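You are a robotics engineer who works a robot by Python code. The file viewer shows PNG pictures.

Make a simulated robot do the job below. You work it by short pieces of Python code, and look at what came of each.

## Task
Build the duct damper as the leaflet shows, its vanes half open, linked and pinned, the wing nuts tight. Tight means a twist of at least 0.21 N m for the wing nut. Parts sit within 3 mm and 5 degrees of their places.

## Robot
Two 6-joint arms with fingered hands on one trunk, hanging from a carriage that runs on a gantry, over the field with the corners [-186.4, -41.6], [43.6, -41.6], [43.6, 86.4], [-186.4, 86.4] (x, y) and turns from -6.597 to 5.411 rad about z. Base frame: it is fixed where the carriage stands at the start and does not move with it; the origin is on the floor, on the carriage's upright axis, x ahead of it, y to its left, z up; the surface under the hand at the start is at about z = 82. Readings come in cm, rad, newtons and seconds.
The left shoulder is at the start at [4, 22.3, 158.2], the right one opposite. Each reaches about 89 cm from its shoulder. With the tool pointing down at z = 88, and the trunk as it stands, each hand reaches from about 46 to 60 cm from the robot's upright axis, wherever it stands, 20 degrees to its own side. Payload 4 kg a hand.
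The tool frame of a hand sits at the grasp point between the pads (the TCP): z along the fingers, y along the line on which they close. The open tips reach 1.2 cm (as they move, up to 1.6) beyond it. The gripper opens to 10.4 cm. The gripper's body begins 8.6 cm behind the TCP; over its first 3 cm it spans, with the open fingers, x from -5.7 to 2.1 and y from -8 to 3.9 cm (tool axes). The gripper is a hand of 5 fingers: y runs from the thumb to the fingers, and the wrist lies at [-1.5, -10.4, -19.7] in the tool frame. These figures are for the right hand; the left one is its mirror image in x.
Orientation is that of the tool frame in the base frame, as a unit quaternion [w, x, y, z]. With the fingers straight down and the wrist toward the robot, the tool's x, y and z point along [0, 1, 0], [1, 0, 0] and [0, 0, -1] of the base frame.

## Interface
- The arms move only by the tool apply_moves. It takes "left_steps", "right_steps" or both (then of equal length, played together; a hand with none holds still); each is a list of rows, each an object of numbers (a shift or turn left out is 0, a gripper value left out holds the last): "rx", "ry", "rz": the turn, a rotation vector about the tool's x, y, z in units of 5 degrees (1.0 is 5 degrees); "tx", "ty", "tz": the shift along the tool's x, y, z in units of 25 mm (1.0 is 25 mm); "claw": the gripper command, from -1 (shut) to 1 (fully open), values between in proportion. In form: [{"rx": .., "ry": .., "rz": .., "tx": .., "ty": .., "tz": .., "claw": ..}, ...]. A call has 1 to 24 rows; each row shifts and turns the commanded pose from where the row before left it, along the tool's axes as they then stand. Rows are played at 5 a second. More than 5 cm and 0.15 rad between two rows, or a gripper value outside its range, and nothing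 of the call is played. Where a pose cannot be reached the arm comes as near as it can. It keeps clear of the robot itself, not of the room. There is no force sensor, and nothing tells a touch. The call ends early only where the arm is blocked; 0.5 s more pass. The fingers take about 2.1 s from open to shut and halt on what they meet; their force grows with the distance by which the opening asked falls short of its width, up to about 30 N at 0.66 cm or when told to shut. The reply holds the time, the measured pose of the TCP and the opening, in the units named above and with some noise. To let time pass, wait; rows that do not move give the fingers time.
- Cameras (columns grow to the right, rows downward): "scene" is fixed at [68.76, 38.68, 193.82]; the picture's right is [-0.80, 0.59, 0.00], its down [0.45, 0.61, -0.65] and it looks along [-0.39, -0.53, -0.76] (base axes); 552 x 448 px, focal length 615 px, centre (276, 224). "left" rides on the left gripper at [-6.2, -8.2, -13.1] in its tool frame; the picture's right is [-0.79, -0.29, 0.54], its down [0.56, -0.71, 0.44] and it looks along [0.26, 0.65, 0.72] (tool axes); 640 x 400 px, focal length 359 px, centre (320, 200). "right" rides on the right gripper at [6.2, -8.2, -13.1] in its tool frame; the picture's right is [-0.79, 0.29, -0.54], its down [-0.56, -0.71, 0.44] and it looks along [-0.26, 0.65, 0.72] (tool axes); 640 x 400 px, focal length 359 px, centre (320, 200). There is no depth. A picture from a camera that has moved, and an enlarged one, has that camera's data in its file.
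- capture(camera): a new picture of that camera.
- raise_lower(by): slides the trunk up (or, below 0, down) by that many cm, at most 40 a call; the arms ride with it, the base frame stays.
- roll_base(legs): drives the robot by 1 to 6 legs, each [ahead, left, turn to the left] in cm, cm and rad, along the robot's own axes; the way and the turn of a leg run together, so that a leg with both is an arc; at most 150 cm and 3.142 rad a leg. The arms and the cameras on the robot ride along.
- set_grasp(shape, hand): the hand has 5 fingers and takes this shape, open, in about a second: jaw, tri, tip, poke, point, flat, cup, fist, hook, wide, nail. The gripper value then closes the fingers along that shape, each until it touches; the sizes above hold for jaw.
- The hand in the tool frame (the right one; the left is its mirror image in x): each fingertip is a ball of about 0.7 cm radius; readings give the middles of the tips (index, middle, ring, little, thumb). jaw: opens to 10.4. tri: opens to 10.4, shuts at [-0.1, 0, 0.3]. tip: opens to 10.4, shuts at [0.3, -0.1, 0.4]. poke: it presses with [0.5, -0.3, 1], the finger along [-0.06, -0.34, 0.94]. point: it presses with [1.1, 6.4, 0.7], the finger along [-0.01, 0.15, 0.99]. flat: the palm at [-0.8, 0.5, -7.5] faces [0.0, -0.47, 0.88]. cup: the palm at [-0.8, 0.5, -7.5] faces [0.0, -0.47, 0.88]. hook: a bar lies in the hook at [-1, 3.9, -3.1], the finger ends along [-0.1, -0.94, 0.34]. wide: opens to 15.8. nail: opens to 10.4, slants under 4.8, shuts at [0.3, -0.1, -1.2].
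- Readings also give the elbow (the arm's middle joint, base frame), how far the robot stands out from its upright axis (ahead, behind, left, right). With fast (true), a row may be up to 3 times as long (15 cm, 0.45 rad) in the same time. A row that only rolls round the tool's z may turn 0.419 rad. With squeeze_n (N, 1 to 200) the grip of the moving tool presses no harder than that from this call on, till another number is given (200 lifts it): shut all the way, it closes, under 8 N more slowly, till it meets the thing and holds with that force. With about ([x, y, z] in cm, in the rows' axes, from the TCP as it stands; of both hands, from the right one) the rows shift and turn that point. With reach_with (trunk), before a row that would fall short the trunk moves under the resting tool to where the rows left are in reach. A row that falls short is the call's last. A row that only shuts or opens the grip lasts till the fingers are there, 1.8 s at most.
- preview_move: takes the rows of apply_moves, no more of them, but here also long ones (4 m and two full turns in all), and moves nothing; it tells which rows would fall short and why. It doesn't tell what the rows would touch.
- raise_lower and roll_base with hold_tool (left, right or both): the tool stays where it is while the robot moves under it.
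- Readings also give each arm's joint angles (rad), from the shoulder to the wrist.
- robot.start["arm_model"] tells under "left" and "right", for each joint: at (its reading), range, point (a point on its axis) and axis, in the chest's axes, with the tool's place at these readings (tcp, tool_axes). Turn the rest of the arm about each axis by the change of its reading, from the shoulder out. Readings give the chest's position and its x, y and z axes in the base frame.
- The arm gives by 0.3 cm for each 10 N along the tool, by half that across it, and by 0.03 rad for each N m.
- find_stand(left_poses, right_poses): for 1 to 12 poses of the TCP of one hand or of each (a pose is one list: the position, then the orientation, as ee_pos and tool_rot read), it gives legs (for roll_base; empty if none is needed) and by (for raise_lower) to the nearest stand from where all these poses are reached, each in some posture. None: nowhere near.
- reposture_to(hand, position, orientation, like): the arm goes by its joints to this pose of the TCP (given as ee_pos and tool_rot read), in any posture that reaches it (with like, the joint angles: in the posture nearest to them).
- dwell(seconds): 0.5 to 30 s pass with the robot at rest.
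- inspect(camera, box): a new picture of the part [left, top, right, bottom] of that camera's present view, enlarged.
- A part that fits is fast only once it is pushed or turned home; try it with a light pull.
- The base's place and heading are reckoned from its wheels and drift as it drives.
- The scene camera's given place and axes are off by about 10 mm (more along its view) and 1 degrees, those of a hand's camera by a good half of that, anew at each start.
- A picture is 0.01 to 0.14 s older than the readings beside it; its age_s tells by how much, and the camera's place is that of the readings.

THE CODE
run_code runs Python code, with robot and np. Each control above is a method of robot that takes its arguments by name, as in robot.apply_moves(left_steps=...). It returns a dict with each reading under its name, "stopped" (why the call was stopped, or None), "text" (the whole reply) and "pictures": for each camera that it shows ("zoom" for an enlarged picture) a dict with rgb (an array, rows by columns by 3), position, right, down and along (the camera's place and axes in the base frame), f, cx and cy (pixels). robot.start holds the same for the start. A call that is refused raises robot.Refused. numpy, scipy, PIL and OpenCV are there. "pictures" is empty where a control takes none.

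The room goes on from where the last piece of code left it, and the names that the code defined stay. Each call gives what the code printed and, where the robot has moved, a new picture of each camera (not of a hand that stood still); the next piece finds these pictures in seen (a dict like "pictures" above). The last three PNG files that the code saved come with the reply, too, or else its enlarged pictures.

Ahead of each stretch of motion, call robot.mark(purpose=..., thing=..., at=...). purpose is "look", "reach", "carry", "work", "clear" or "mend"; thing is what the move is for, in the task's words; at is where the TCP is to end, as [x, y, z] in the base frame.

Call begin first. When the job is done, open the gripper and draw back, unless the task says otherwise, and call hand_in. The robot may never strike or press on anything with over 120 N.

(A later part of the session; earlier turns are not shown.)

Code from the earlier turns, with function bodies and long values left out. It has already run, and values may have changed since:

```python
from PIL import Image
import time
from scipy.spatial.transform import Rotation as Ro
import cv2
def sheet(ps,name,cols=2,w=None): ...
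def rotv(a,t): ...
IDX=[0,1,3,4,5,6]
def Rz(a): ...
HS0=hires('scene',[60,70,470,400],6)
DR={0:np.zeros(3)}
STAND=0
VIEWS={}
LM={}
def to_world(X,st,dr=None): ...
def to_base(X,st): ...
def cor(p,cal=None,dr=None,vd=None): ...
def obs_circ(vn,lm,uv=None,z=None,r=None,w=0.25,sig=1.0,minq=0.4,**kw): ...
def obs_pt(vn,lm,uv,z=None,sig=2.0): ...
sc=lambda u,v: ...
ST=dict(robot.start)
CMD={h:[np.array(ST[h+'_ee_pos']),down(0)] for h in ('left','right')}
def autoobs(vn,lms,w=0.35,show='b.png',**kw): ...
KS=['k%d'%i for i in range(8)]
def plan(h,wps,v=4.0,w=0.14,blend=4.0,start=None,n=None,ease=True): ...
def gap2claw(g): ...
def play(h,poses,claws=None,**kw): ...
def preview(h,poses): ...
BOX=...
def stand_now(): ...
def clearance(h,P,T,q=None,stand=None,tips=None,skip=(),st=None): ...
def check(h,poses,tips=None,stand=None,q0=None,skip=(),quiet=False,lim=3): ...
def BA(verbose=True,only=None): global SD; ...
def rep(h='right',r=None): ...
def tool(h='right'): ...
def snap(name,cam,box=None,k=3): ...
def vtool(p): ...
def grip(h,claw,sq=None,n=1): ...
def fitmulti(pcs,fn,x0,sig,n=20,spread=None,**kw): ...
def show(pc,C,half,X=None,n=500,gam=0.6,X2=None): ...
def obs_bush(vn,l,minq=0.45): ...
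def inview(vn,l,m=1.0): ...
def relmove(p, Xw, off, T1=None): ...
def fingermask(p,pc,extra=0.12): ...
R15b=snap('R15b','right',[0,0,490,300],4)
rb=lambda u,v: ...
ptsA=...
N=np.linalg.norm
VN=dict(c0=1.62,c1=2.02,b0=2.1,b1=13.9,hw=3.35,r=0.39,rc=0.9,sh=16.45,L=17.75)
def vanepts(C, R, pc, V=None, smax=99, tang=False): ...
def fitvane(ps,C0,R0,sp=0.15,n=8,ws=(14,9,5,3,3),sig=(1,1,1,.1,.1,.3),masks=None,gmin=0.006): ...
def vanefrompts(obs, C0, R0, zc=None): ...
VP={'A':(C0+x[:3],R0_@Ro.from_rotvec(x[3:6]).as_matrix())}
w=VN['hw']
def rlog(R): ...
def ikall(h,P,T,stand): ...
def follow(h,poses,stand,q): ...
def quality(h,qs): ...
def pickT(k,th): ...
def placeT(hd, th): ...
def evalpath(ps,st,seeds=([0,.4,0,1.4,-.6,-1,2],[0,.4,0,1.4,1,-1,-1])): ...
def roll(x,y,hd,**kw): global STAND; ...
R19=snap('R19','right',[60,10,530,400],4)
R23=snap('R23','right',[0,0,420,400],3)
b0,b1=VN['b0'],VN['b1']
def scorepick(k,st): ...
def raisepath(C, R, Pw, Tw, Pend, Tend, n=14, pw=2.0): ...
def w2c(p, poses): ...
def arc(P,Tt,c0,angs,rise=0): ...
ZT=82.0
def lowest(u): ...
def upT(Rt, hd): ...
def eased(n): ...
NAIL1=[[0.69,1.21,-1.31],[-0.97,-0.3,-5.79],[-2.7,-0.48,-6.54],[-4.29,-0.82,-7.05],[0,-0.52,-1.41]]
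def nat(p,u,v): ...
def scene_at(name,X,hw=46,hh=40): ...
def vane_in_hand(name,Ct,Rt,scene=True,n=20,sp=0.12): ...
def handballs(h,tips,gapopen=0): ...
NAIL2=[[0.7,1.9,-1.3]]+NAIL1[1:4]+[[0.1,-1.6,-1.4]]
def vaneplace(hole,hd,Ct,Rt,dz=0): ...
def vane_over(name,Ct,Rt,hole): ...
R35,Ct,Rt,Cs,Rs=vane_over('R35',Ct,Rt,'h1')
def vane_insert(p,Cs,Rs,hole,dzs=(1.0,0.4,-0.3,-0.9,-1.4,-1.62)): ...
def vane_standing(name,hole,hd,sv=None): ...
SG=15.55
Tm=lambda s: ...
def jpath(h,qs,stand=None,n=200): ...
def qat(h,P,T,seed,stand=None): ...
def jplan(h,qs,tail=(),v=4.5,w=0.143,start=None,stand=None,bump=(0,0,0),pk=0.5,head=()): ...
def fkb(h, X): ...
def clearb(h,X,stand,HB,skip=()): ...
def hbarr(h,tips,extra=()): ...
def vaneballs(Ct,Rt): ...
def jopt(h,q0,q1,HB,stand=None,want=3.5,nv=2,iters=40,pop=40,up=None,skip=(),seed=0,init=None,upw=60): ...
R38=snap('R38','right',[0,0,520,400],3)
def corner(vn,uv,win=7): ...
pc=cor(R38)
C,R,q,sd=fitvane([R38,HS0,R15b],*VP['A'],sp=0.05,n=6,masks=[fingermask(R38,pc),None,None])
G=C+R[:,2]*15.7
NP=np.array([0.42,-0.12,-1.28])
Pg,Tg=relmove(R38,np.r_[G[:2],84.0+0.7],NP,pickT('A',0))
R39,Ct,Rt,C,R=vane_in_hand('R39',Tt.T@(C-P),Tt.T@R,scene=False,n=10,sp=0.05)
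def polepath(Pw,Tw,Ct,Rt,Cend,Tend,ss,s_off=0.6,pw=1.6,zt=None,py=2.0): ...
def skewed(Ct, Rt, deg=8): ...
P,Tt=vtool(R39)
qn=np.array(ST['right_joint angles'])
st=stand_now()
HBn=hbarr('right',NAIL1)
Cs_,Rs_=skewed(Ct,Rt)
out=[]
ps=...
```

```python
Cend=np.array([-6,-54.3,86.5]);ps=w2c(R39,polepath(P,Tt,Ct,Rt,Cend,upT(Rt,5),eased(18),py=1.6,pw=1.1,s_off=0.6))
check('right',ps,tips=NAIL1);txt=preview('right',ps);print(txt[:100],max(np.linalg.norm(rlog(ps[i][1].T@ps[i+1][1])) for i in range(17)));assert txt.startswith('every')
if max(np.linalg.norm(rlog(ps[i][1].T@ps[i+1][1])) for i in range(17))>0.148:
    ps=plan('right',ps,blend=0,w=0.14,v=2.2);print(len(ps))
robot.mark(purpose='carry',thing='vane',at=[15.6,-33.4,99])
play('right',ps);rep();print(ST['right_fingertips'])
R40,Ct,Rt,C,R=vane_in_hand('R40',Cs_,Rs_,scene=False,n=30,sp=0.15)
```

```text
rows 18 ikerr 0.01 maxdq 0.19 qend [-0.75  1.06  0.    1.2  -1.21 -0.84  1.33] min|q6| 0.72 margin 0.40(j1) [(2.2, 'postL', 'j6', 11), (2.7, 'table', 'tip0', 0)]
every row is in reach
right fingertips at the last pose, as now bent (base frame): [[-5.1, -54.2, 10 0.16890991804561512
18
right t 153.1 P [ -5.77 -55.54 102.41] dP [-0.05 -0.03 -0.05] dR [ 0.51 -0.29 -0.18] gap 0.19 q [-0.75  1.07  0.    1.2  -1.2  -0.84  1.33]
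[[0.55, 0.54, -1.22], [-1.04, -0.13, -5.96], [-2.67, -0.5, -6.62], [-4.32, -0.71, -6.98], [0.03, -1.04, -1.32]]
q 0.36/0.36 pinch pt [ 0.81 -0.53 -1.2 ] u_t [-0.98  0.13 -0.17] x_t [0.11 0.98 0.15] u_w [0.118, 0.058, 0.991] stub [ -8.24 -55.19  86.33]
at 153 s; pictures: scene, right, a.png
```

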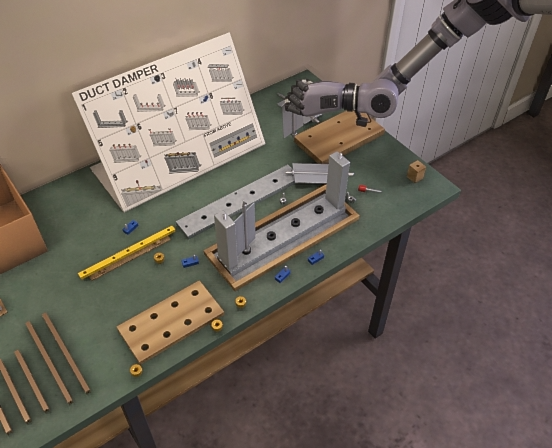

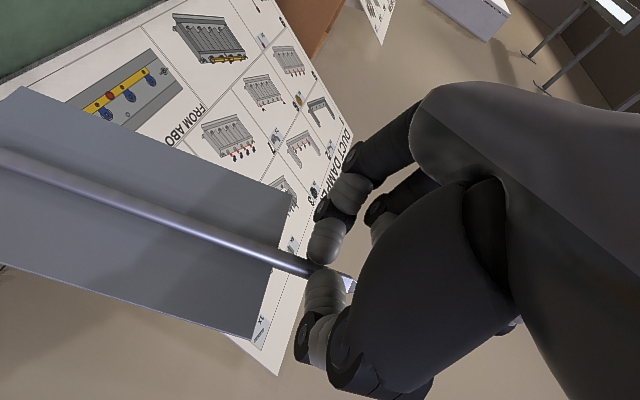

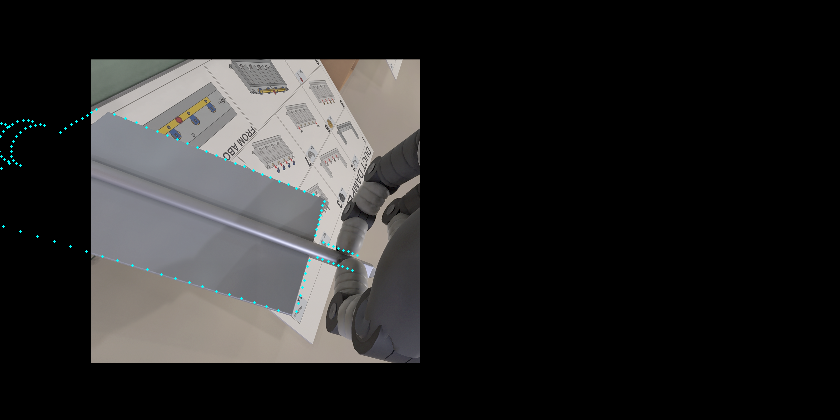

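```python
def vane_corners(p,Ct,Rt,cs):
    # cs: native pixels of the finger-side top corner, thumb-side top corner, finger-side bottom corner
    pc=cor(p);P,Tt=vtool(p);sg=1 if Rt[1,0]>0 else -1;G=P+Tt@(Ct+Rt[:,2]*SG)
    o=[(pc,m,nat(p,*c)) for m,c in zip(([sg*w,0,b1],[-sg*w,0,b1],[sg*w,0,b0]),cs)]
    C,R,e=vanefrompts(o,P+Tt@Ct,Tt@Rt);C,R,q,sd=fitvane([p],C,R,sp=0.03,n=4,masks=[fingermask(p,pc)],ws=(8,5,3,3));Ct,Rt=Tt.T@(C-P),Tt.T@R
    print('q %.2f'%q,'pinch pt',Ct+Rt[:,2]*SG,'u_t',Rt[:,2],'x_t',Rt[:,0],'u_w',R[:,2],'stub',C)
    Image.fromarray(show(pc,C+R[:,2]*10,8,vanepts(C,R,pc)[0],400)).save('a.png');return Ct,Rt,C,R
Ct,Rt,C,R=vane_corners(R40,Cs_,Rs_,[(292,196),(253,340),(21,86)])
Pq,Tq=vaneplace('h2',15,Ct,Rt);Pq=to_base(Pq,STAND);qn=np.array(ST['right_joint angles'])
q1=qat('right',Pq+[-0.5,2,4],Tq,[0.06,0.54,0,1.1,-1.75,-0.47,1.05]);HBv=hbarr('right',NAIL1,vaneballs(Ct,Rt))
BOX['vaneC']=([-15,-52,82],[1,-38,85.2]);BOX['block']=([-32,-58.5,82],[-9.9,-46.3,84])
Q=jopt('right',qn,q1,HBv,want=3,up=Rt[:,2],nv=3,iters=60,pop=50)
ps=jplan('right',Q,tail=[(Pq+[0,0,3.0],Tq)],v=3.5,w=0.12);check('right',ps,tips=NAIL1,lim=5);txt=preview('right',ps);print(txt[:100],'tilt max',max(np.degrees(np.arccos((t@Rt[:,2])[2])) for p,t in ps))
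```

```text
q 0.46 pinch pt [ 0.63 -0.22 -0.43] u_t [-0.98  0.13 -0.17] x_t [0.12 0.99 0.04] u_w [0.11 0.06 0.99] stub [ -7.82 -55.98  86.41]
jopt cost 15.0 min slack -0.1 path [[-6.0, -56.0, 102.0], [5.0, -50.0, 109.0], [10.0, -44.0, 112.0], [10.0, -38.0, 110.0], [8.0, -33.0, 108.0], [8.0, -31.0, 109.0], [11.0, -32.0, 106.0]]
rows 16 ikerr 0.00 maxdq 0.18 qend [-0.11  0.53  0.    1.32 -1.4  -0.59  0.7 ] min|q6| 0.59 margin 0.41(j1) [(3.0, 'studL', 'cam', 4), (3.5, 'postL', 'cam', 3), (3.9, 'shaft1', 'nailj', 15), (4.4, 'vane1', 'nailj', 15)]
every row is in reach
right fingertips at the last pose, as now bent (base frame): [[16.1, -32.5, 10 tilt max 6.743396981175815
at 153 s; pictures: scene, a.png
```

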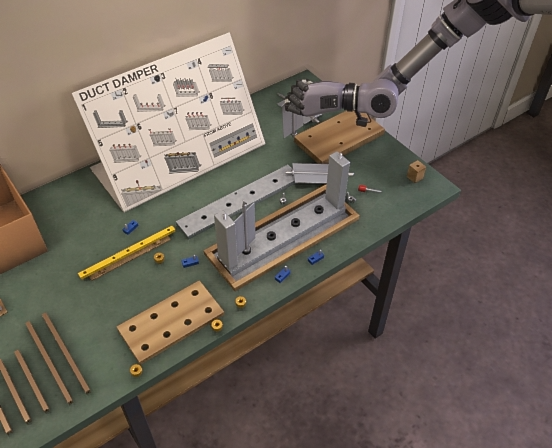

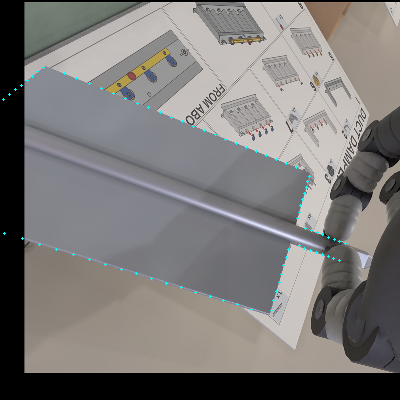

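```python
R41=snap('R41','right',[275,220,381,320],6);S13=scene_at('S13',CMD['right'][0]-[0,0,3],30,30)
a=np.clip(255*(R41['rgb']/255.)**0.55,0,255).astype(np.uint8)
pc=cor(R35);P_,T_=vtool(R35);b=show(pc,P_+T_@[0.4,0.3,-1],2.4,None,600,0.55)
sheet([a,b,cv2.resize(S13['rgb'],(600,600),interpolation=cv2.INTER_CUBIC)],'a.png',cols=3);print(ST['clock'])
```

```text
153.1
at 153 s; pictures: a.png
```

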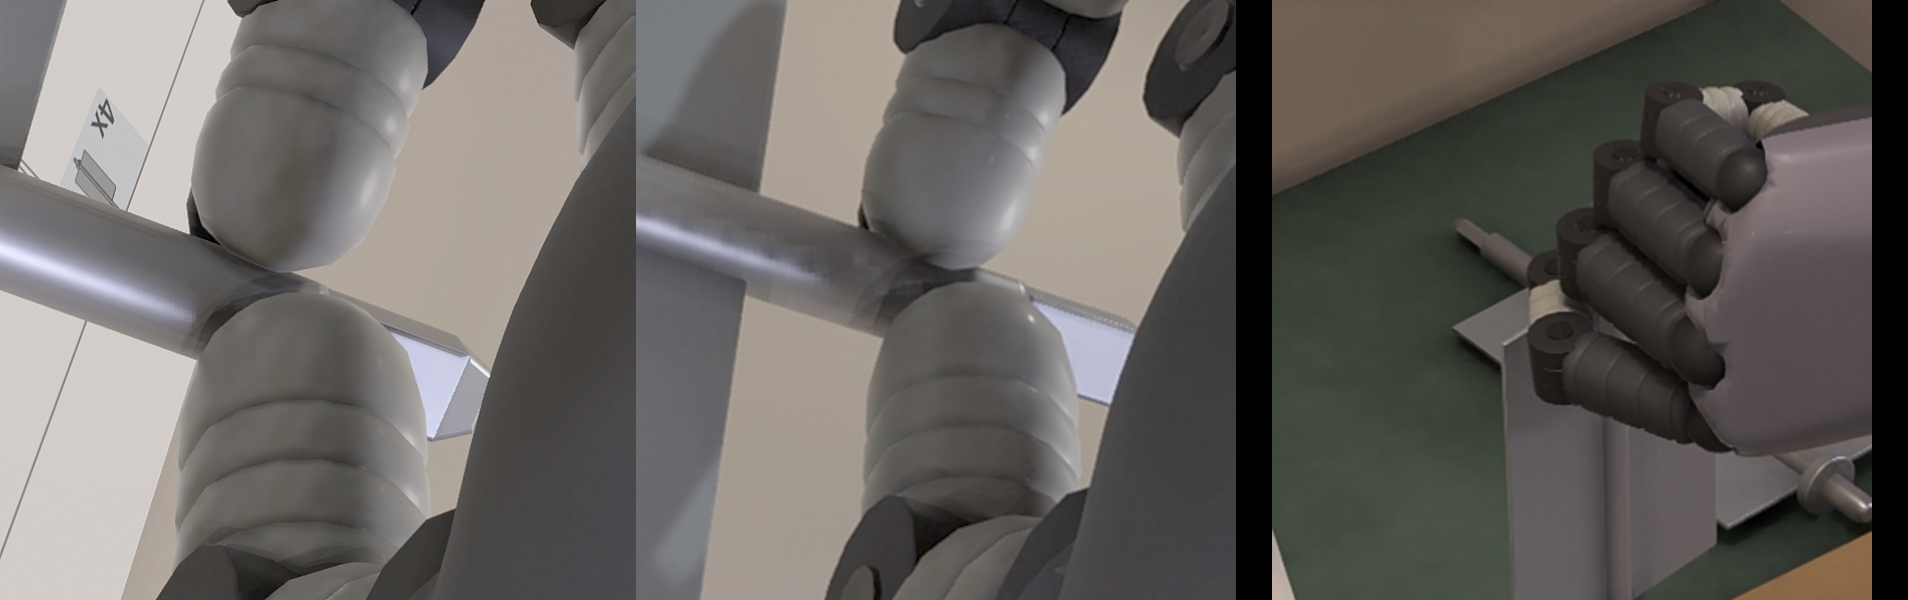

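```python
play('right',ps);rep();print(ST['right_fingertips'])
def vane_over(name,Ct,Rt,hole,cs=None):
    p=snap(name,'right',[0,0,420,400],3);pc=cor(p);P,Tt=vtool(p);C0,R0=P+Tt@Ct,Tt@Rt;G0=C0+R0[:,2]*SG
    def pose(x):
        R=R0@Ro.from_rotvec(x[3:6]).as_matrix();return G0+x[:3]-R[:,2]*SG,R
    fn=lambda x,pc:vanepts(*pose(x),pc);mk=fingermask(p,pc)
    x,q,sd=fitmulti([pc],fn,np.zeros(6),[.2,.2,.2,.2,.2,.3],n=20,spread=[.08,.08,.08,.04,.04,.05],ws=(24,14,7,4,3),masks=[mk],gmin=0.006)
    C,R=pose(x);Ct2,Rt2=Tt.T@(C-P),Tt.T@R
    print('hand: q %.2f'%q,'pinch',Ct2+Rt2[:,2]*SG,'u_w',R[:,2].round(3).tolist(),'stub',C)
    ims=[show(pc,C+R[:,2]*9,8,vanepts(C,R,pc)[0],400)]
    sv=scene_at(name+'s',C+R[:,2]*7,46,46);sp=cor(sv);C0,R0=C,R;G0=C0+R0[:,2]*SG
    # lower part only in the scene picture: collar, stub, lower blade; the pinch point is taken from the hand
    def low(x,pc):
        C,R=pose(x);X,Tn=vanepts(C,R,pc);m=((X-C)@R[:,2]<9);m=LOWM if LOWM is not None else m;return X[m],Tn[m]
    global LOWM;LOWM=None;X,_=vanepts(C0,R0,sp);LOWM=(X-C0)@R0[:,2]<9
    x,q,sd=fitmulti([sp],low,np.zeros(6),[.12,.12,.001,.05,.05,.1],n=40,spread=[.05,.05,0,.025,.025,.04],ws=(8,5,3,3),gmin=0.005)
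    Cs,Rs=pose(x);print('scene: q %.2f'%q,'u_w',Rs[:,2].round(3).tolist(),'stub',Cs,'hd',np.degrees(np.arctan2(Rs[1,0],Rs[0,0])).round(1),'top shift',x[:3],'to bush',LM['g'+hole[1]]-Cs)
    ims+=[show(sp,Cs+Rs[:,2]*8,9.5,vanepts(Cs,Rs,sp)[0],400),show(sp,Cs+[0,0,.8],3,vanepts(Cs,Rs,sp)[0],400)]
    sheet(ims,'a.png',cols=3)
    return p,Ct2,Rt2,Cs,Rs
R42,Ct,Rt,Cs,Rs=vane_over('R42',Ct,Rt,'h2')
```

```text
right t 156.9 P [ 15.85 -33.88 102.6 ] dP [-0.03  0.    0.01] dR [ 0.31 -0.2  -0.05] gap 0.19 q [-0.11  0.54  0.    1.33 -1.39 -0.59  0.7 ]
[[0.55, 0.54, -1.22], [-1.04, -0.13, -5.96], [-2.67, -0.5, -6.62], [-4.32, -0.71, -6.98], [0.03, -1.04, -1.32]]
hand: q 0.51 pinch [ 0.68 -0.31 -0.49] u_w [0.007, -0.005, 1.0] stub [ 15.4  -33.31  86.42]
scene: q 0.85 u_w [0.01, -0.002, 1.0] stub [ 15.3  -33.32  86.42] hd 15.5 top shift [-0.05  0.03  0.  ] to bush [ 0.32 -0.11 -1.36]
at 157 s; pictures: scene, right, a.png
```

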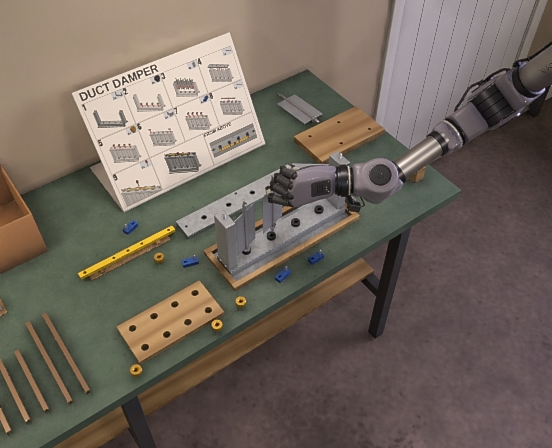

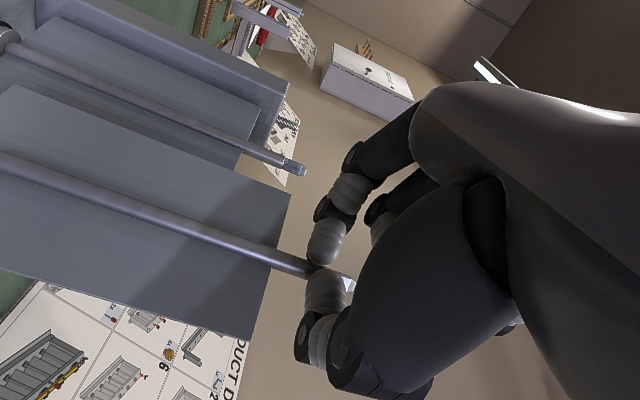

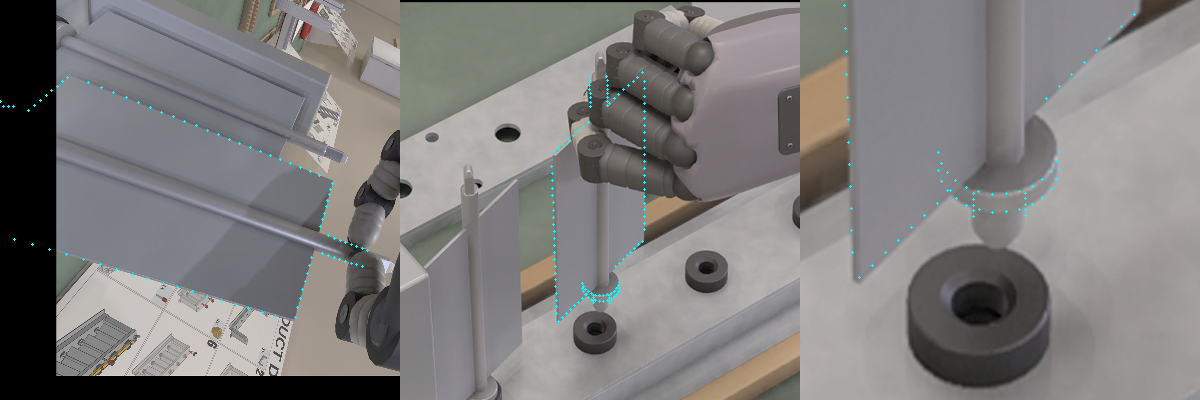

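```python
ps=vane_insert(R42,Cs,Rs,'h2',(0.8,0.3,-0.3,-0.9,-1.4,-1.65));play('right',ps);rep();print(ST['right_fingertips'])
R43,Ct,Rt,Cs,Rs=vane_over('R43',Ct,Rt,'h2')
```

```text
right t 158.6 P [ 16.07 -34.09  99.72] dP [ 0.03 -0.14  0.13] dR [ 0.04 -0.13 -0.09] gap 0.19 q [-0.07  0.51  0.    1.2  -1.57 -0.58  0.88]
[[0.55, 0.54, -1.22], [-1.04, -0.13, -5.96], [-2.67, -0.5, -6.62], [-4.32, -0.71, -6.98], [0.03, -1.04, -1.32]]
hand: q 0.49 pinch [ 0.69 -0.32 -0.51] u_w [0.005, -0.003, 1.0] stub [ 15.63 -33.53  83.53]
scene: q 0.80 u_w [0.006, -0.012, 1.0] stub [ 15.58 -33.33  83.53] hd 15.7 top shift [-0.03  0.05 -0.  ] to bush [ 0.04 -0.1   1.53]
at 159 s; pictures: scene, right, a.png
```

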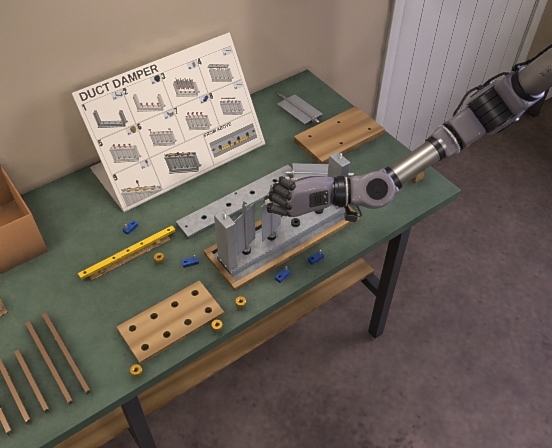

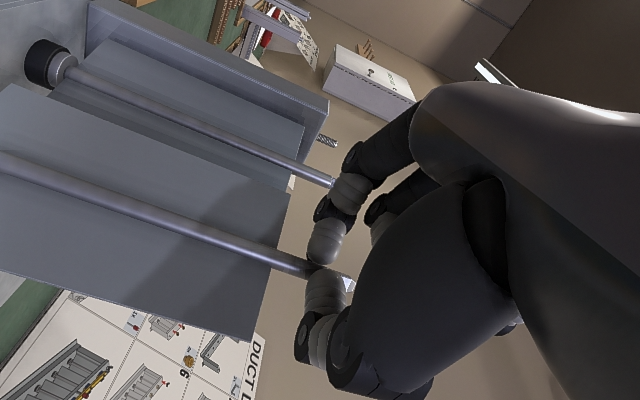

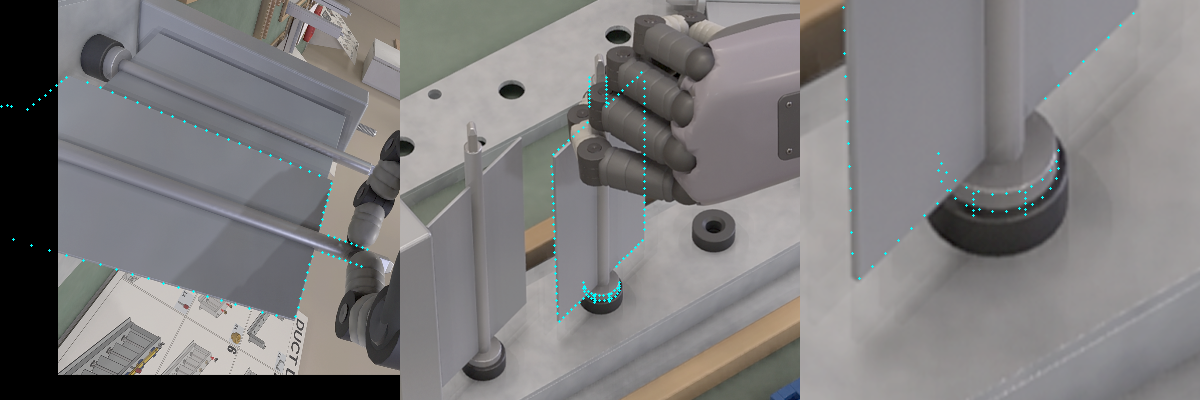

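```python
def release_vane(hole,hd):
    P0,T0=CMD['right'];back=-T0[:,2]*[1,1,0];back/=N(back)
    robot.mark(purpose='clear',thing='vane',at=[round(float(a),1) for a in P0+back*5])
    play('right',[(P0+[0,0,-0.08],T0)]);grip('right',gap2claw(2.0))
    ps=plan('right',[(P0+back*1.5+[0,0,0.4],T0),(P0+back*4.5+[0,0,2],T0)],v=2.0);play('right',ps);rep()
    g=LM['g'+hole[1]];c,s=abs(np.cos(np.radians(hd)))*3.45,abs(np.sin(np.radians(hd)))*3.45+0.2
    BOX['vane'+hole[1]]=(g-[c,s,0],g+[c,s,12.4]);BOX['shaft'+hole[1]]=(g-[.4,.4,0],g+[.4,.4,16.2])
release_vane('h2',15)
R44=snap('R44','right',[0,0,360,350],3);T=[obs_bush('R44','g1')]+autoobs('R44',[l for l in KS if inview('R44',l)],show=None,w=0.4);sheet(T,'a.png',cols=5)
del BOX['vaneC']
C,R=VP['C'];TC=pickT('C',0)@Rz(np.pi);PC=to_base(C+R[:,2]*15.5-TC@NP,STAND)+[0,0,.15];st=stand_now()
for dz in (0,4,8): print(dz,[(q.round(2).tolist(),clearance('right',PC+[0,0,dz],TC,q,st,NAIL2,('table',))[0]) for q in ikall('right',PC+[0,0,dz],TC,st)])
Ct_,Rt_=TC.T@(C-to_world(PC,STAND)),TC.T@R
def upT(Rt,hd):
    # tool orientation that makes the held vane upright with its blade at heading hd, the hand on the front side
    a=np.radians(hd);best=None
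    for sg in (1,-1):
        x=sg*np.array([np.cos(a),np.sin(a),0]);T=np.c_[x,np.cross([0,0,1.],x),[0,0,1.]]@Rt.T;s=T[:,2]@[np.sin(a),-np.cos(a),0]
        if best is None or s>best[0]: best=(s,T)
    return best[1]
for hd in (30,45,60):
    Pq,Tq=vaneplace('h3',hd,Ct_,Rt_);print(hd,[(q.round(2).tolist(),clearance('right',Pq,Tq,q,st,NAIL2)[:2]) for q in ikall('right',Pq,Tq,st)])
```

```text
right t 161.8 P [ 14.61 -29.72 101.75] dP [-0.09 -0.07  0.17] dR [ 0.08 -0.14 -0.11] gap 1.99 q [-0.14  0.44  0.    1.39 -1.45 -0.64  0.66]
0 []
4 [([-0.21, 1.03, 0.0, 0.82, 1.99, -1.25, -2.01], (3.9, 'block', 'nailj')), ([-0.06, 0.92, 0.0, 0.28, -1.21, 1.4, 0.69], (3.9, 'block', 'nailj'))]
8 [([-0.45, 1.19, 0.0, 1.03, 2.22, -1.14, -1.96], (4.3, 'postL', 'f3')), ([-0.34, 1.03, 0.0, 0.61, -0.99, 1.31, 0.84], (4.3, 'postL', 'f3'))]
30 [([0.34, 0.24, 0.0, 0.52, -1.41, -1.56, -2.38], [(1.5, 'vane2', 'nailj'), (3.9, 'postL', 'nailj')]), ([0.27, 0.28, 0.0, 1.03, 1.77, 1.62, 0.32], [(1.5, 'vane2', 'nailj'), (3.9, 'postL', 'nailj')])]
45 [([0.12, 0.28, 0.0, 0.8, -1.49, -1.36, -2.41], [(2.1, 'vane2', 'nailj'), (3.3, 'postL', 'palm')]), ([0.07, 0.33, 0.0, 1.27, 1.77, 1.42, 0.3], [(2.1, 'vane2', 'nailj'), (3.3, 'postL', 'palm')])]
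60 [([-0.04, 0.36, 0.0, 0.96, -1.58, -1.16, -2.34], [(1.2, 'postL', 'palm'), (2.5, 'vane2', 'tip4')]), ([-0.08, 0.4, 0.0, 1.41, 1.78, 1.2, 0.36], [(1.2, 'postL', 'palm'), (2.5, 'vane2', 'tip4')])]
at 162 s; pictures: scene, right, a.png
```

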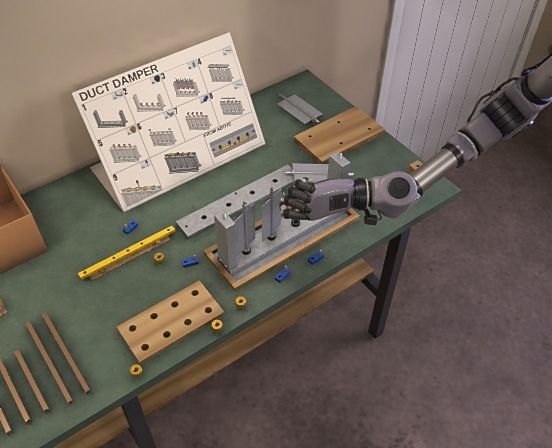

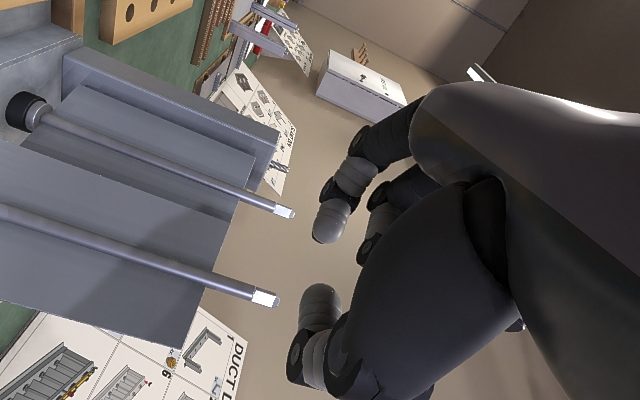

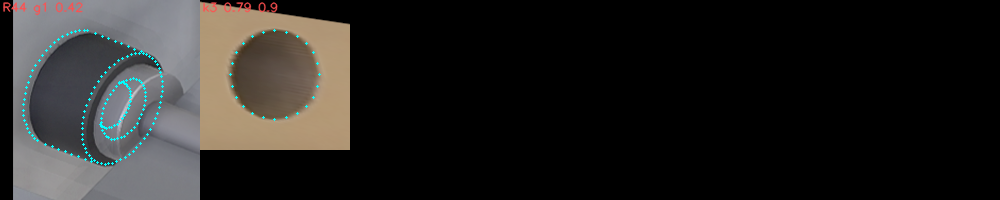

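```python
def upTb(Rt,zhd):
    # upright vane, tool z pointing toward heading zhd
    best=None;a=np.radians(zhd-90)
    for sg in (1,-1):
        x=sg*np.array([np.cos(a),np.sin(a),0]);T=np.c_[x,np.cross([0,0,1.],x),[0,0,1.]]@Rt.T;s=T[:,2]@[-np.sin(a),np.cos(a),0]
        if best is None or s>best[0]: best=(s,T)
    return best[1]
PCw=to_world(PC,STAND);Csk,Rsk=skewed(Ct_,Rt_,10);Tq=upTb(Rsk,100);Pq=LM['g3']-[0,0,VN['c0']]-Tq@Csk
pp=[(PCw,TC)]+polepath(PCw,TC,Ct_,Rt_,np.array([3,-47,88.5]),upTb(Rt_,105),eased(8),zt=83.3)+[(Pq+[0,-4,4],Tq),(Pq+[0,0,3],Tq),(Pq,Tq)]
C,R=VP['D'];TD=pickT('D',-3);PD=C+R[:,2]*15.5+[0,0,.3]-TD@NP;out=[]
for hd in (-0.2,0,0.2):
  for x in (-62,-56,-50,-44):
    for y in (-30,-24,-18,-12,-6):
      for z in (130,136,142):
        st=(x,y,hd,z);a,qa=evalpath([(PD,TD),(PD+[0,2,8],TD)],st)
        if a<0.1: continue
        b,qb=evalpath(pp,st,([0,.6,0,1.4,1.3,-1.2,-1.5],))
        if b>0.1: out.append((min(a,b),a,b,st,round(float(clearb('right',qb[1:,IDX],st,HBn,('table','block'))[0].min()),1),round(float(clearb('right',qa[:,IDX],st,HBn,('table',))[0].min()),1),qb[0].round(1).tolist(),qb[-1].round(1).tolist()))
out.sort(reverse=True)
for o in out[:8]: print(o)
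print(clearance('right',Pq,Tq,tips=NAIL2)[:4])
```

```text
(0.11, 0.52, 0.11, (-44, -18, -0.2, 142), -4.9, 1.7, [-0.1, -0.0, 0.0, 1.7, 0.6, -1.4, -1.3], [0.5, 0.1, 0.0, 0.7, 1.7, -1.4, -0.1])
(0.11, 0.52, 0.11, (-56, -24, 0, 136), -4.9, 0.9, [0.0, -0.0, 0.0, 1.7, 0.5, -1.4, -1.0], [0.8, 0.1, 0.0, 0.5, 1.8, -1.2, -0.1])
(0.11, 0.39, 0.11, (-50, -24, 0, 142), -4.9, 1.7, [-0.1, -0.0, 0.0, 1.7, 0.5, -1.3, -1.1], [0.6, 0.1, 0.0, 0.7, 1.8, -1.2, -0.1])
(0.11, 0.11, 0.11, (-44, -24, 0, 142), -4.9, 0.9, [-0.3, -0.0, 0.0, 1.8, 0.5, -1.2, -1.1], [0.3, 0.1, 0.0, 1.2, 1.8, -1.2, 0.1])
[(0.2, 'vane2', 'nailj'), (1.3, 'shaft2', 'nailj'), (3.6, 'leaf2', 'wrist'), (3.7, 'leaf3', 'wrist')]
at 162 s; pictures: none, as the robot has not moved
```

```python
st=(-50,-20,-0.05,140);b,qb=evalpath(pp,st,([0,.6,0,1.4,1.3,-1.2,-1.5],));print(b)
if qb is None:
    q0=qat('right',*pp[0],[-0.1,0,0,1.7,0.5,-1.3,-1.1],st);qb,e=follow('right',pp,st,q0);print(e)
for (P_,T_),q in zip(pp,qb): print(P_.round(0),q.round(2),clearance('right',P_,T_,q,st,NAIL1,('table','block'))[:2])
print(Tq.round(2),Pq)
```

```text
0.18
[-12. -41.  81.] [-0.09  0.03  0.    1.73  0.61 -1.34 -1.13] [(3.8, 'rail', 'f3'), (4.2, 'postL', 'f3')]
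[-12. -40.  83.] [-0.04  0.06  0.    1.73  0.68 -1.46 -1.02] [(4.2, 'postL', 'f3'), (4.2, 'rail', 'f3')]
[-12. -40.  87.] [ 0.08  0.13  0.    1.67  0.86 -1.64 -0.81] [(3.6, 'postL', 'nailj'), (5.3, 'rail', 'f3')]
[-10. -40.  90.] [ 0.21  0.19  0.    1.53  1.07 -1.74 -0.61] [(1.4, 'postL', 'nailj'), (4.9, 'studL', 'nailj')]
[ -7. -40.  93.] [ 0.34  0.24  0.    1.34  1.28 -1.76 -0.44] [(1.7, 'postL', 'nailj'), (4.2, 'studL', 'nailj')]
[ -4. -41.  96.] [ 0.46  0.29  0.    1.1   1.48 -1.73 -0.33] [(0.0, 'leaf6', 'wrist'), (0.4, 'leaf5', 'wrist')]
[ -0. -42. 100.] [ 0.55  0.34  0.    0.89  1.71 -1.67 -0.23] [(-3.4, 'leaf6', 'wrist'), (-3.3, 'leaf5', 'wrist')]
[  2. -45. 102.] [ 0.56  0.39  0.    0.81  1.92 -1.59 -0.15] [(-4.9, 'leaf5', 'wrist'), (-4.9, 'leaf6', 'wrist')]
[  3. -46. 104.] [ 0.53  0.42  0.    0.81  2.04 -1.53 -0.11] [(-4.4, 'leaf5', 'wrist'), (-3.6, 'leaf6', 'wrist')]
[  9. -36. 103.] [ 0.53  0.23  0.    0.94  1.79 -1.29  0.12] [(1.7, 'leaf4', 'wrist'), (2.5, 'leaf3', 'wrist')]
[  9. -32. 102.] [ 0.51  0.16  0.    0.96  1.73 -1.24  0.11] [(0.3, 'vane2', 'f2'), (1.8, 'shaft2', 'nailj')]
[  9. -32.  99.] [ 0.6   0.15  0.    0.7   1.77 -1.28 -0.06] [(0.3, 'vane2', 'f2'), (1.8, 'shaft2', 'nailj')]
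[[ 0.19  0.97 -0.16]
 [-0.09  0.18  0.98]
 [ 0.98 -0.17  0.12]] [  8.5  -32.2   98.67]
at 162 s; pictures: none, as the robot has not moved
```

```python
BOX.pop('leaf0');[BOX.pop('leaf%d'%i) for i in range(1,9)]
for i in range(18): BOX['leaf%d'%i]=([-3.6,-82,82],[38.9,-62.4-(i+0.3)*0.85,82+(i+1)*1.6])
Tq=upTb(Rsk,80);Pq=LM['g3']-[0,0,VN['c0']]-Tq@Csk;print(clearance('right',Pq,Tq,tips=NAIL2)[:3])
out=[];HBc=hbarr('right',NAIL1,vaneballs(Ct_,Rt_)[6:12])
for st in [(-50,-20,-0.05,140),(-54,-20,0,138),(-50,-16,-0.1,140)]:
  q0=qat('right',*pp[0],[-0.1,0,0,1.7,0.5,-1.3,-1.1],st)
  for zh in (80,95):
   for ce in ([2,-43,88],[6,-41,88],[6,-44,88],[9,-41,88]):
    for py in (1.0,1.5,2.2):
      for pw in (1.2,2.0):
        ps=polepath(PCw,TC,Ct_,Rt_,np.array(ce,float),upTb(Rt_,zh),eased(10),zt=83.3,py=py,pw=pw,s_off=0.5)+[(Pq+[0,-3,3.5],Tq),(Pq,Tq)];qs,e=follow('right',ps,st,q0)
        if e<0.3: out.append((round(float(clearb('right',qs[:-2,IDX],st,HBc,('table','block','rail'))[0].min()),1),round(float(quality('right',qs)),2),st,zh,ce,py,pw))
for o in sorted(out,reverse=True)[:8]: print(o)
for st in [(-50,-20,-0.05,140),(-54,-20,0,138),(-50,-16,-0.1,140)]:
    a,qa=evalpath([(PD,TD),(PD+[0,2,8],TD)],st);print(st,a,qa[0].round(1),clearance('right',PD,TD,qa[0],st,NAIL2,('table',))[:2])
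```

```text
[(0.4, 'vane2', 'nailj'), (2.3, 'shaft2', 'nailj'), (5.0, 'postL', 'nailj')]
(0.4, 0.26, (-54, -20, 0, 138), 80, [6, -44, 88], 2.2, 2.0)
(0.4, 0.25, (-50, -16, -0.1, 140), 80, [6, -44, 88], 2.2, 2.0)
(0.4, 0.21, (-50, -20, -0.05, 140), 80, [6, -44, 88], 2.2, 2.0)
(0.3, 0.26, (-54, -20, 0, 138), 80, [2, -43, 88], 2.2, 2.0)
(0.3, 0.25, (-50, -16, -0.1, 140), 80, [2, -43, 88], 2.2, 2.0)
(0.3, 0.21, (-50, -20, -0.05, 140), 80, [2, -43, 88], 2.2, 2.0)
(-0.2, 0.26, (-54, -20, 0, 138), 80, [9, -41, 88], 2.2, 2.0)
(-0.2, 0.26, (-54, -20, 0, 138), 80, [6, -41, 88], 2.2, 2.0)
(-50, -20, -0.05, 140) 0.36 [-0.4  0.8  0.   1.5  0.9 -0.5 -0.2] [(1.8, 'wall', 'wrist'), (9.3, 'leaf1', 'nailj')]
(-54, -20, 0, 138) 0.34 [-0.4  0.8  0.   1.5  0.9 -0.5 -0.1] [(1.8, 'wall', 'wrist'), (9.3, 'leaf1', 'nailj')]
(-50, -16, -0.1, 140) 0.46 [-0.3  0.8  0.   1.4  1.1 -0.6 -0.5] [(1.8, 'wall', 'wrist'), (9.3, 'leaf1', 'nailj')]
at 162 s; pictures: none, as the robot has not moved
```

```python
def polepath(Pw,Tw,Ct,Rt,Cend,Tend,ss,s_off=0.6,pw=1.6,zt=None,py=2.0,B=0.0,bow=(0,0)):
    C0=Pw+Tw@Ct;out=[];zt=ZT if zt is None else zt
    yaw=np.arctan2(Tend[1,1],Tend[0,1])-np.arctan2(Tw[1,1],Tw[0,1]);yaw=(yaw+np.pi)%(2*np.pi)-np.pi
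    rv=rlog(Tw.T@Rz(-yaw)@Tend);z00=C0[2]-zt-lowest(Tw@Rt[:,2])
    for s in ss:
        T=Rz(yaw*s**py+B*np.sin(np.pi*s))@Tw@Ro.from_rotvec(rv*s).as_matrix();u=T@Rt[:,2];k=np.clip((s-s_off)/(1-s_off),0,1)
        c=C0+(Cend-C0)*s**pw+np.r_[bow,0]*np.sin(np.pi*s);c[2]=(zt+lowest(u)+z00*(1-s)+0.15*s)*(1-k**1.5)+Cend[2]*k**1.5
        out.append((c-T@Ct,T))
    return out
SC=(-52,-18,-0.05,139);q0=qat('right',*pp[0],[-0.1,0,0,1.7,0.5,-1.3,-1.1],SC);rng=np.random.default_rng(0)
def fC(v,full=False):
    ps=polepath(PCw,TC,Ct_,Rt_,np.array([v[0],v[1],88.5]),upTb(Rt_,v[2]),eased(10),zt=83.3,py=max(v[3],1),pw=max(v[4],1),s_off=0.5,B=v[5],bow=(v[6],v[7]))
    qs,e=follow('right',ps,SC,q0)
    if e>0.3: return 99
    d=clearb('right',qs[:,IDX],SC,HBc,('table','block','rail'))[0]
    if full: return d
    return -min(d.min(),3)+0.15*np.hypot(v[6],v[7])+0.04*np.hypot(v[0]-.5,v[1]+48)+1.0*abs(v[5])+5*max(0.2-quality('right',qs),0)+0.01*abs(v[2]-80)
m=np.array([3,-45,80,2,1.8,0.1,0,0.]);sg=np.array([3,2,10,.5,.5,.12,1,1]);best=(fC(m),m)
for it in range(12):
    V=m+rng.normal(size=(25,8))*sg;cs=np.array([fC(v) for v in V]);o=np.argsort(cs)[:6]
    if cs[o[0]]<best[0]: best=(cs[o[0]],V[o[0]])
    m=V[o].mean(0);sg=0.6*sg+0.4*V[o].std(0)
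VC=best[1];print(best,fC(VC,True))
```

```text
(np.float64(-2.439055387224557), array([ -0.48, -48.41,  77.52,   1.66,   3.78,   0.01,  -2.25,  -2.31])) [4.82 5.3  4.25 3.28 3.62 3.18 3.12 4.64 6.2  7.19]
at 162 s; pictures: none, as the robot has not moved
```

```python
s0=stand_now();SC=(-52,-18,-0.05,s0[3]);qn=np.array(ST['right_joint angles'])
Ph=PCw+[-3,0,20.5];qh=qat('right',Ph,TC,[-0.2,0.1,0,2.1,0.5,-1.4,-0.8],SC);print(qh)
Q=jopt('right',qn,qh,hbarr('right',NAIL2),want=4);ps=jplan('right',Q);check('right',ps,tips=NAIL2,lim=6);txt=preview('right',ps);print(txt[:100])
def rollcheck(h,q,s0,s1,HB,n=15):
    return np.array([clearb(h,np.array([q])[:,IDX],tuple(np.array(s0)+(np.array(s1)-s0)*s),HB)[0][0] for s in np.linspace(0,1,n)]).round(1)
print(rollcheck('right',qh,s0,SC,hbarr('right',NAIL2)))
p2=plan('right',[(PCw+[-1,0,8],TC),(PCw+[0,0,3.5],TC)],start=(Ph,TC));check('right',p2+[(PCw,TC)],tips=NAIL2,stand=SC,q0=qh,lim=6)
```

```text
[-0.06  0.19  0.    2.27  0.74 -1.75 -0.72]
jopt cost 17.3 min slack 0.2 path [[15.0, -30.0, 102.0], [14.0, -26.0, 101.0], [13.0, -23.0, 102.0], [12.0, -21.0, 103.0], [10.0, -16.0, 102.0], [8.0, -9.0, 101.0], [6.0, -1.0, 101.0]]
rows 14 ikerr 0.00 maxdq 0.35 qend [-0.06  0.19  0.    2.27  0.74 -1.75 -0.72] min|q6| 0.62 margin 0.24(j4) [(5.8, 'shaft2', 'tip4', 0), (5.8, 'vane2', 'tip4', 0)]
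every row is in reach
right fingertips at the last pose, as now bent (base frame): [[2.8, 5.8, 103.4
[10.5 10.5 10.5 10.5 10.5 10.5 10.5 10.5  9.5  7.3  5.6  5.2  6.2  7.6  9.7]
rows 7 ikerr 0.00 maxdq 0.13 qend [-0.02  0.08  0.    1.58  0.67 -1.27 -1.18] min|q6| 1.27 margin 0.30(j4) [(-0.0, 'table', 'tip0', 6), (1.9, 'block', 'nailj', 6), (3.8, 'rail', 'f3', 6), (4.2, 'postL', 'f3', 5)]
at 162 s; pictures: scene
```

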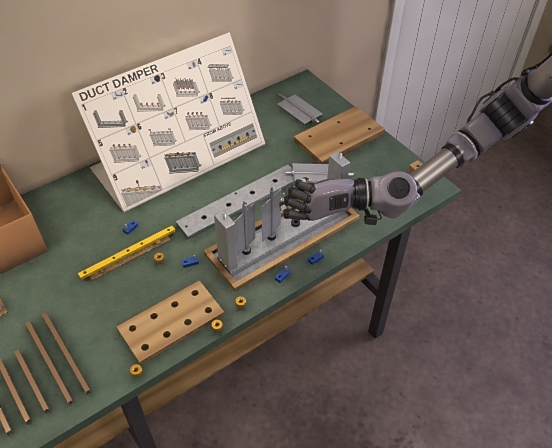

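```python
robot.mark(purpose='reach',thing='vane',at=[round(float(a),1) for a in PC])
play('right',ps,[gap2claw(1.9)]*len(ps));roll(*SC[:3])
PCb=to_base(PCw,STAND);p2=plan('right',[(PCb+[-1,0,9],TC),(PCb+[0,0,3.6],TC)]);check('right',p2,tips=NAIL2);play('right',p2);rep();print(ST['right_fingertips'])
R45=snap('R45','right',[0,0,420,400],3);pc=cor(R45)
LM['pb'];T=[obs_circ('R45',l,w=0.4) for l in ('pb','v0','v1','v2') if inview('R45',l)];print(len(T))
Image.fromarray(show(pc,PCw+[0,0,1],9,vanepts(*VP['C'],pc)[0],600)).save('a.png')
```

```text
stand 3 [-51.93 -17.95  -0.04 142.32] [-51.79, -18.27, -0.045]
rows 6 ikerr 0.00 maxdq 0.13 qend [-0.05  0.1   0.    1.72  0.66 -1.36 -1.09] min|q6| 1.36 margin 0.30(j4) []
right t 170.0 P [-12.15 -40.47  85.23] dP [0.22 0.07 0.21] dR [ 0.   -0.18 -0.38] gap 1.99 q [-0.04  0.09  0.    1.72  0.66 -1.36 -1.09]
[[0.71, 1.57, -1.14], [-1.03, -0.27, -4.72], [-2.57, -0.71, -5.64], [-4.31, -0.92, -6.15], [-0.03, -1.81, -1.27]]
0
at 170 s; pictures: scene, right, left, a.png
```

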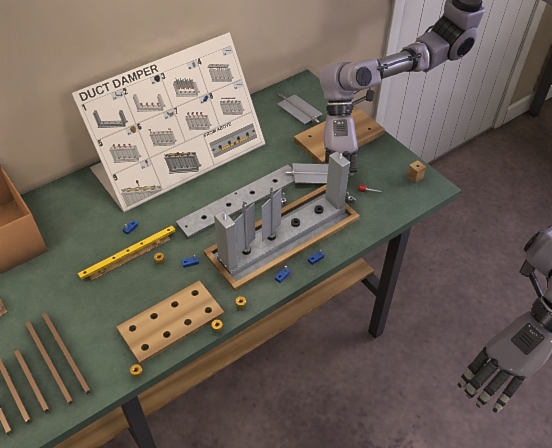

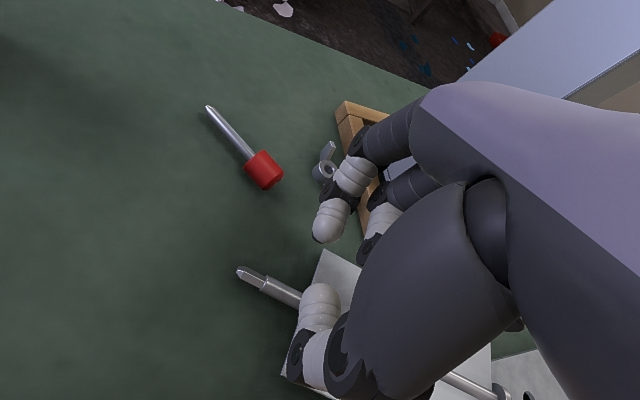

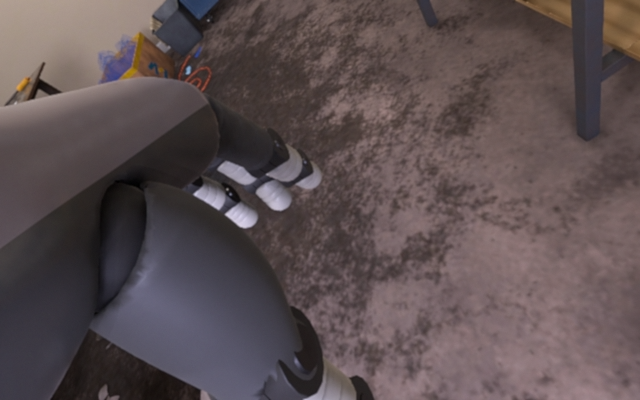

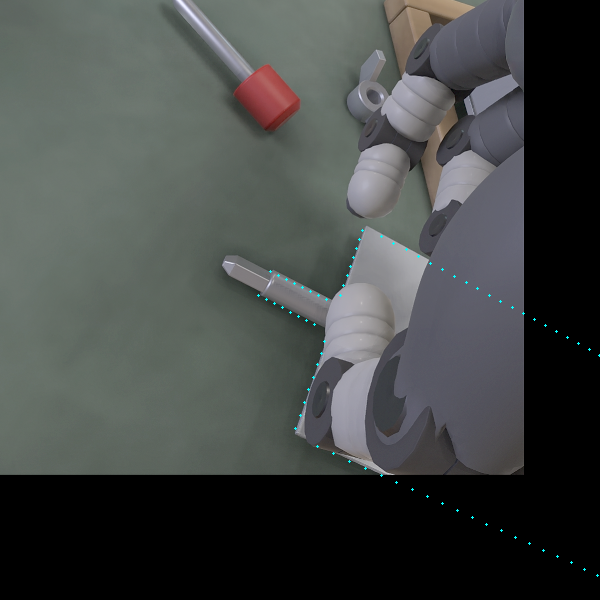

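```python
for l,z,o in [('pt',82.4,dict(R45=(208,107),R20=(184,135),R23=(172,52),R19=(223,256))),('Ct',82.3,dict(R45=(237,271),R20=(267,196.5),R23=(246,165),R19=(279,306)))]:
    for vn,uv in o.items(): obs_pt(vn,l,nat(VIEWS[vn],*uv),z,3.0)
BA();pc=cor(R45)
C,R,q,sd=fitvane([R45,HS0,R19,R23],*VP['C'],sp=0.04,n=5,masks=[fingermask(R45,pc),None,fingermask(R19,cor(R19)),fingermask(R23,cor(R23))],ws=(8,5,3,3));G=C+R[:,2]*15.4;print(q,G,VP['C'][0]+VP['C'][1][:,2]*15.4,LM['Ct'],C+R[:,2]*17.75);VP['C']=(C,R)
Image.fromarray(show(pc,G,5,vanepts(C,R,pc)[0],400)).save('b.png')
TC=pickT('C',0)@Rz(np.pi);NP=np.array([0.36,-0.12,-1.25]);Pg,Tg=relmove(R45,np.r_[G[:2],82.0+0.62],NP,TC)
ps=plan('right',[(Pg,Tg)],n=4);play('right',ps);rep();print(ST['right_fingertips'])
grip('right',-1,6,n=2);rep();print(ST['right_fingertips'])
R46=snap('R46','right',[200,180,420,400],4);pc=cor(R46);P,Tt=vtool(R46);print('shaft in tool',Tt.T@(G-P));Image.fromarray(show(pc,P+Tt@NP,4,vanepts(C,R,pc)[0],500)).save('c.png')
```

```text
rms 0.39 n 173 worst [('R14', 'b3', 2.6), ('R14', 'y2', 2.0), ('R1', 'y2', 1.6), ('S0', 'b3', 1.6)] tips [-0.6  1.5  1.  -0.8  0.1  1.4]
scene [ 1.03  0.46 -0.39] [-0.19 -0.05 -0.51] sd [0.19 0.22 0.1 ] [0.09 0.08 0.06]
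right [ 0.34 -0.03  0.55] [-0.21 -0.14  0.56] sd [0.03 0.03 0.03] [0.05 0.05 0.05]
stand 2 [0.06 0.04] -0.04 sd [0.14 0.11]
stand 3 [-0.18 -0.34] 0.46 sd [0.2 0.4]
  vd R38 [ 0.    0.01 -0.01] [ 0. -0. -0.]
  vd R44 [-0.01  0.04 -0.07] [0.02 0.04 0.02]
  vd R45 [-0. -0.  0.] [-0.  0.  0.]
0.4115384615384615 [-12.68 -40.47  82.62] [-12.68 -40.45  82.56] [-14.7  -39.47  82.54] [-14.68 -39.27  82.35]
right t 171.2 P [-12.33 -40.6   81.45] dP [ 0.19 -0.    0.29] dR [ 0.05 -0.38 -0.34] gap 2.02 q [-0.03  0.08  0.    1.59  0.67 -1.26 -1.17]
[[0.71, 1.57, -1.14], [-1.03, -0.27, -4.72], [-2.57, -0.71, -5.64], [-4.31, -0.92, -6.15], [0.08, -1.82, -1.33]]
right t 172.1 P [-12.32 -40.57  81.45] dP [0.21 0.03 0.29] dR [ 0.05 -0.38 -0.35] gap 0.71 q [-0.03  0.08  0.    1.59  0.67 -1.26 -1.17]
[[0.78, 0.8, -1.19], [-1.03, -0.27, -4.72], [-2.57, -0.71, -5.64], [-4.31, -0.92, -6.15], [0.14, -1.15, -1.33]]
shaft in tool [ 0.37 -0.07 -1.18]
at 172 s; pictures: scene, right, b.png, c.png
```

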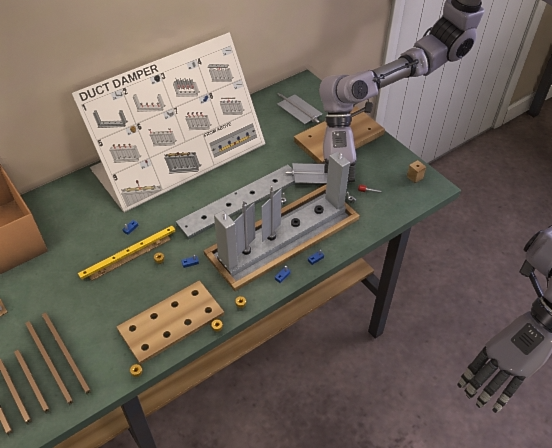

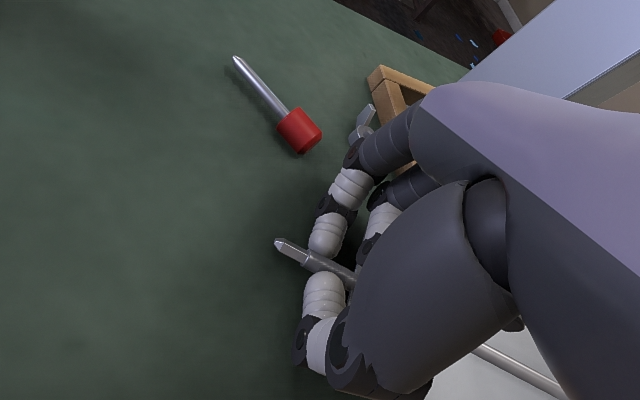

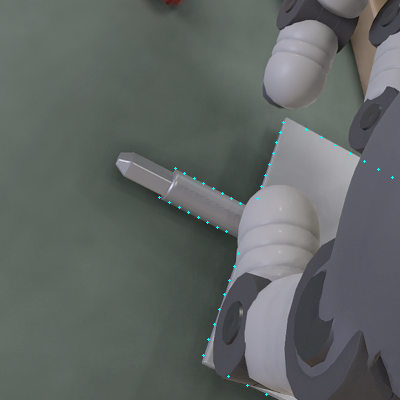

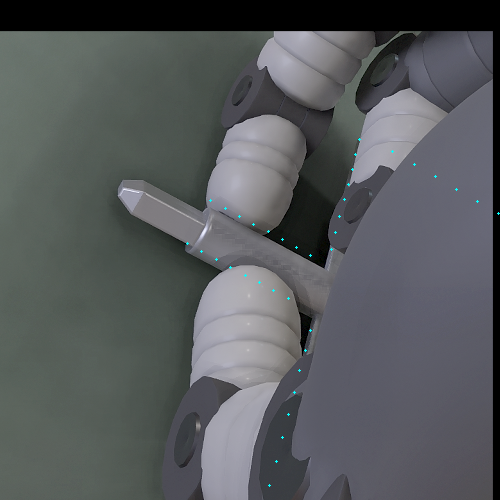

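```python
Ct,Rt=Tt.T@(C-P),Tt.T@R;v=VC
ps=w2c(R46,polepath(P,Tt,Ct,Rt,np.array([v[0]+1,v[1]+0.5,88.5]),upTb(Rt,80),eased(18),zt=83.3,py=v[3],pw=v[4],s_off=0.5,B=v[5],bow=(-1.6,-2.0)))
ps=[(a+[0,0,0.1],b) for a,b in ps];ps=plan('right',ps,blend=0,w=0.135,v=2.2)
check('right',ps,tips=NAIL1);txt=preview('right',ps);print(txt[:100]);assert txt.startswith('every')
robot.mark(purpose='carry',thing='vane',at=[8.6,-33.4,99])
play('right',ps);rep();print(ST['right_fingertips'])
R47=snap('R47','right',[200,160,640,400],3);pc=cor(R47);P,Tt=vtool(R47);Cs_,Rs_=skewed(Ct,Rt,8);C,R=P+Tt@Cs_,Tt@Rs_
S14=scene_at('S14',C+R[:,2]*8,46,46)
sheet([show(pc,C+R[:,2]*13,9,vanepts(C,R,pc)[0],550),show(cor(S14),C+R[:,2]*8,9.5,vanepts(C,R,cor(S14))[0],550)],'a.png')
```

```text
rows 18 ikerr 0.00 maxdq 0.12 qend [ 0.17  0.5   0.    1.19  2.3  -0.99 -0.19] min|q6| 0.99 margin 0.41(j6) [(0.8, 'table', 'tip0', 0), (1.9, 'leaf12', 'wrist', 10), (2.0, 'leaf13', 'wrist', 10), (2.2, 'leaf11', 'wrist', 10), (2.5, 'leaf14', 'wrist', 10)]
every row is in reach
right fingertips at the last pose, as now bent (base frame): [[1.1, -48.4, 104
right t 176.2 P [  0.6  -47.03 103.83] dP [ 0.05 -0.18  0.35] dR [-0.   -0.02 -0.22] gap 0.01 q [ 0.17  0.51  0.    1.2   2.3  -0.99 -0.19]
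[[0.64, 0.22, -1.29], [-1.02, -0.22, -5.91], [-2.77, -0.4, -6.59], [-4.29, -0.7, -7.07], [0.09, -0.71, -1.35]]
at 176 s; pictures: scene, right, a.png
```

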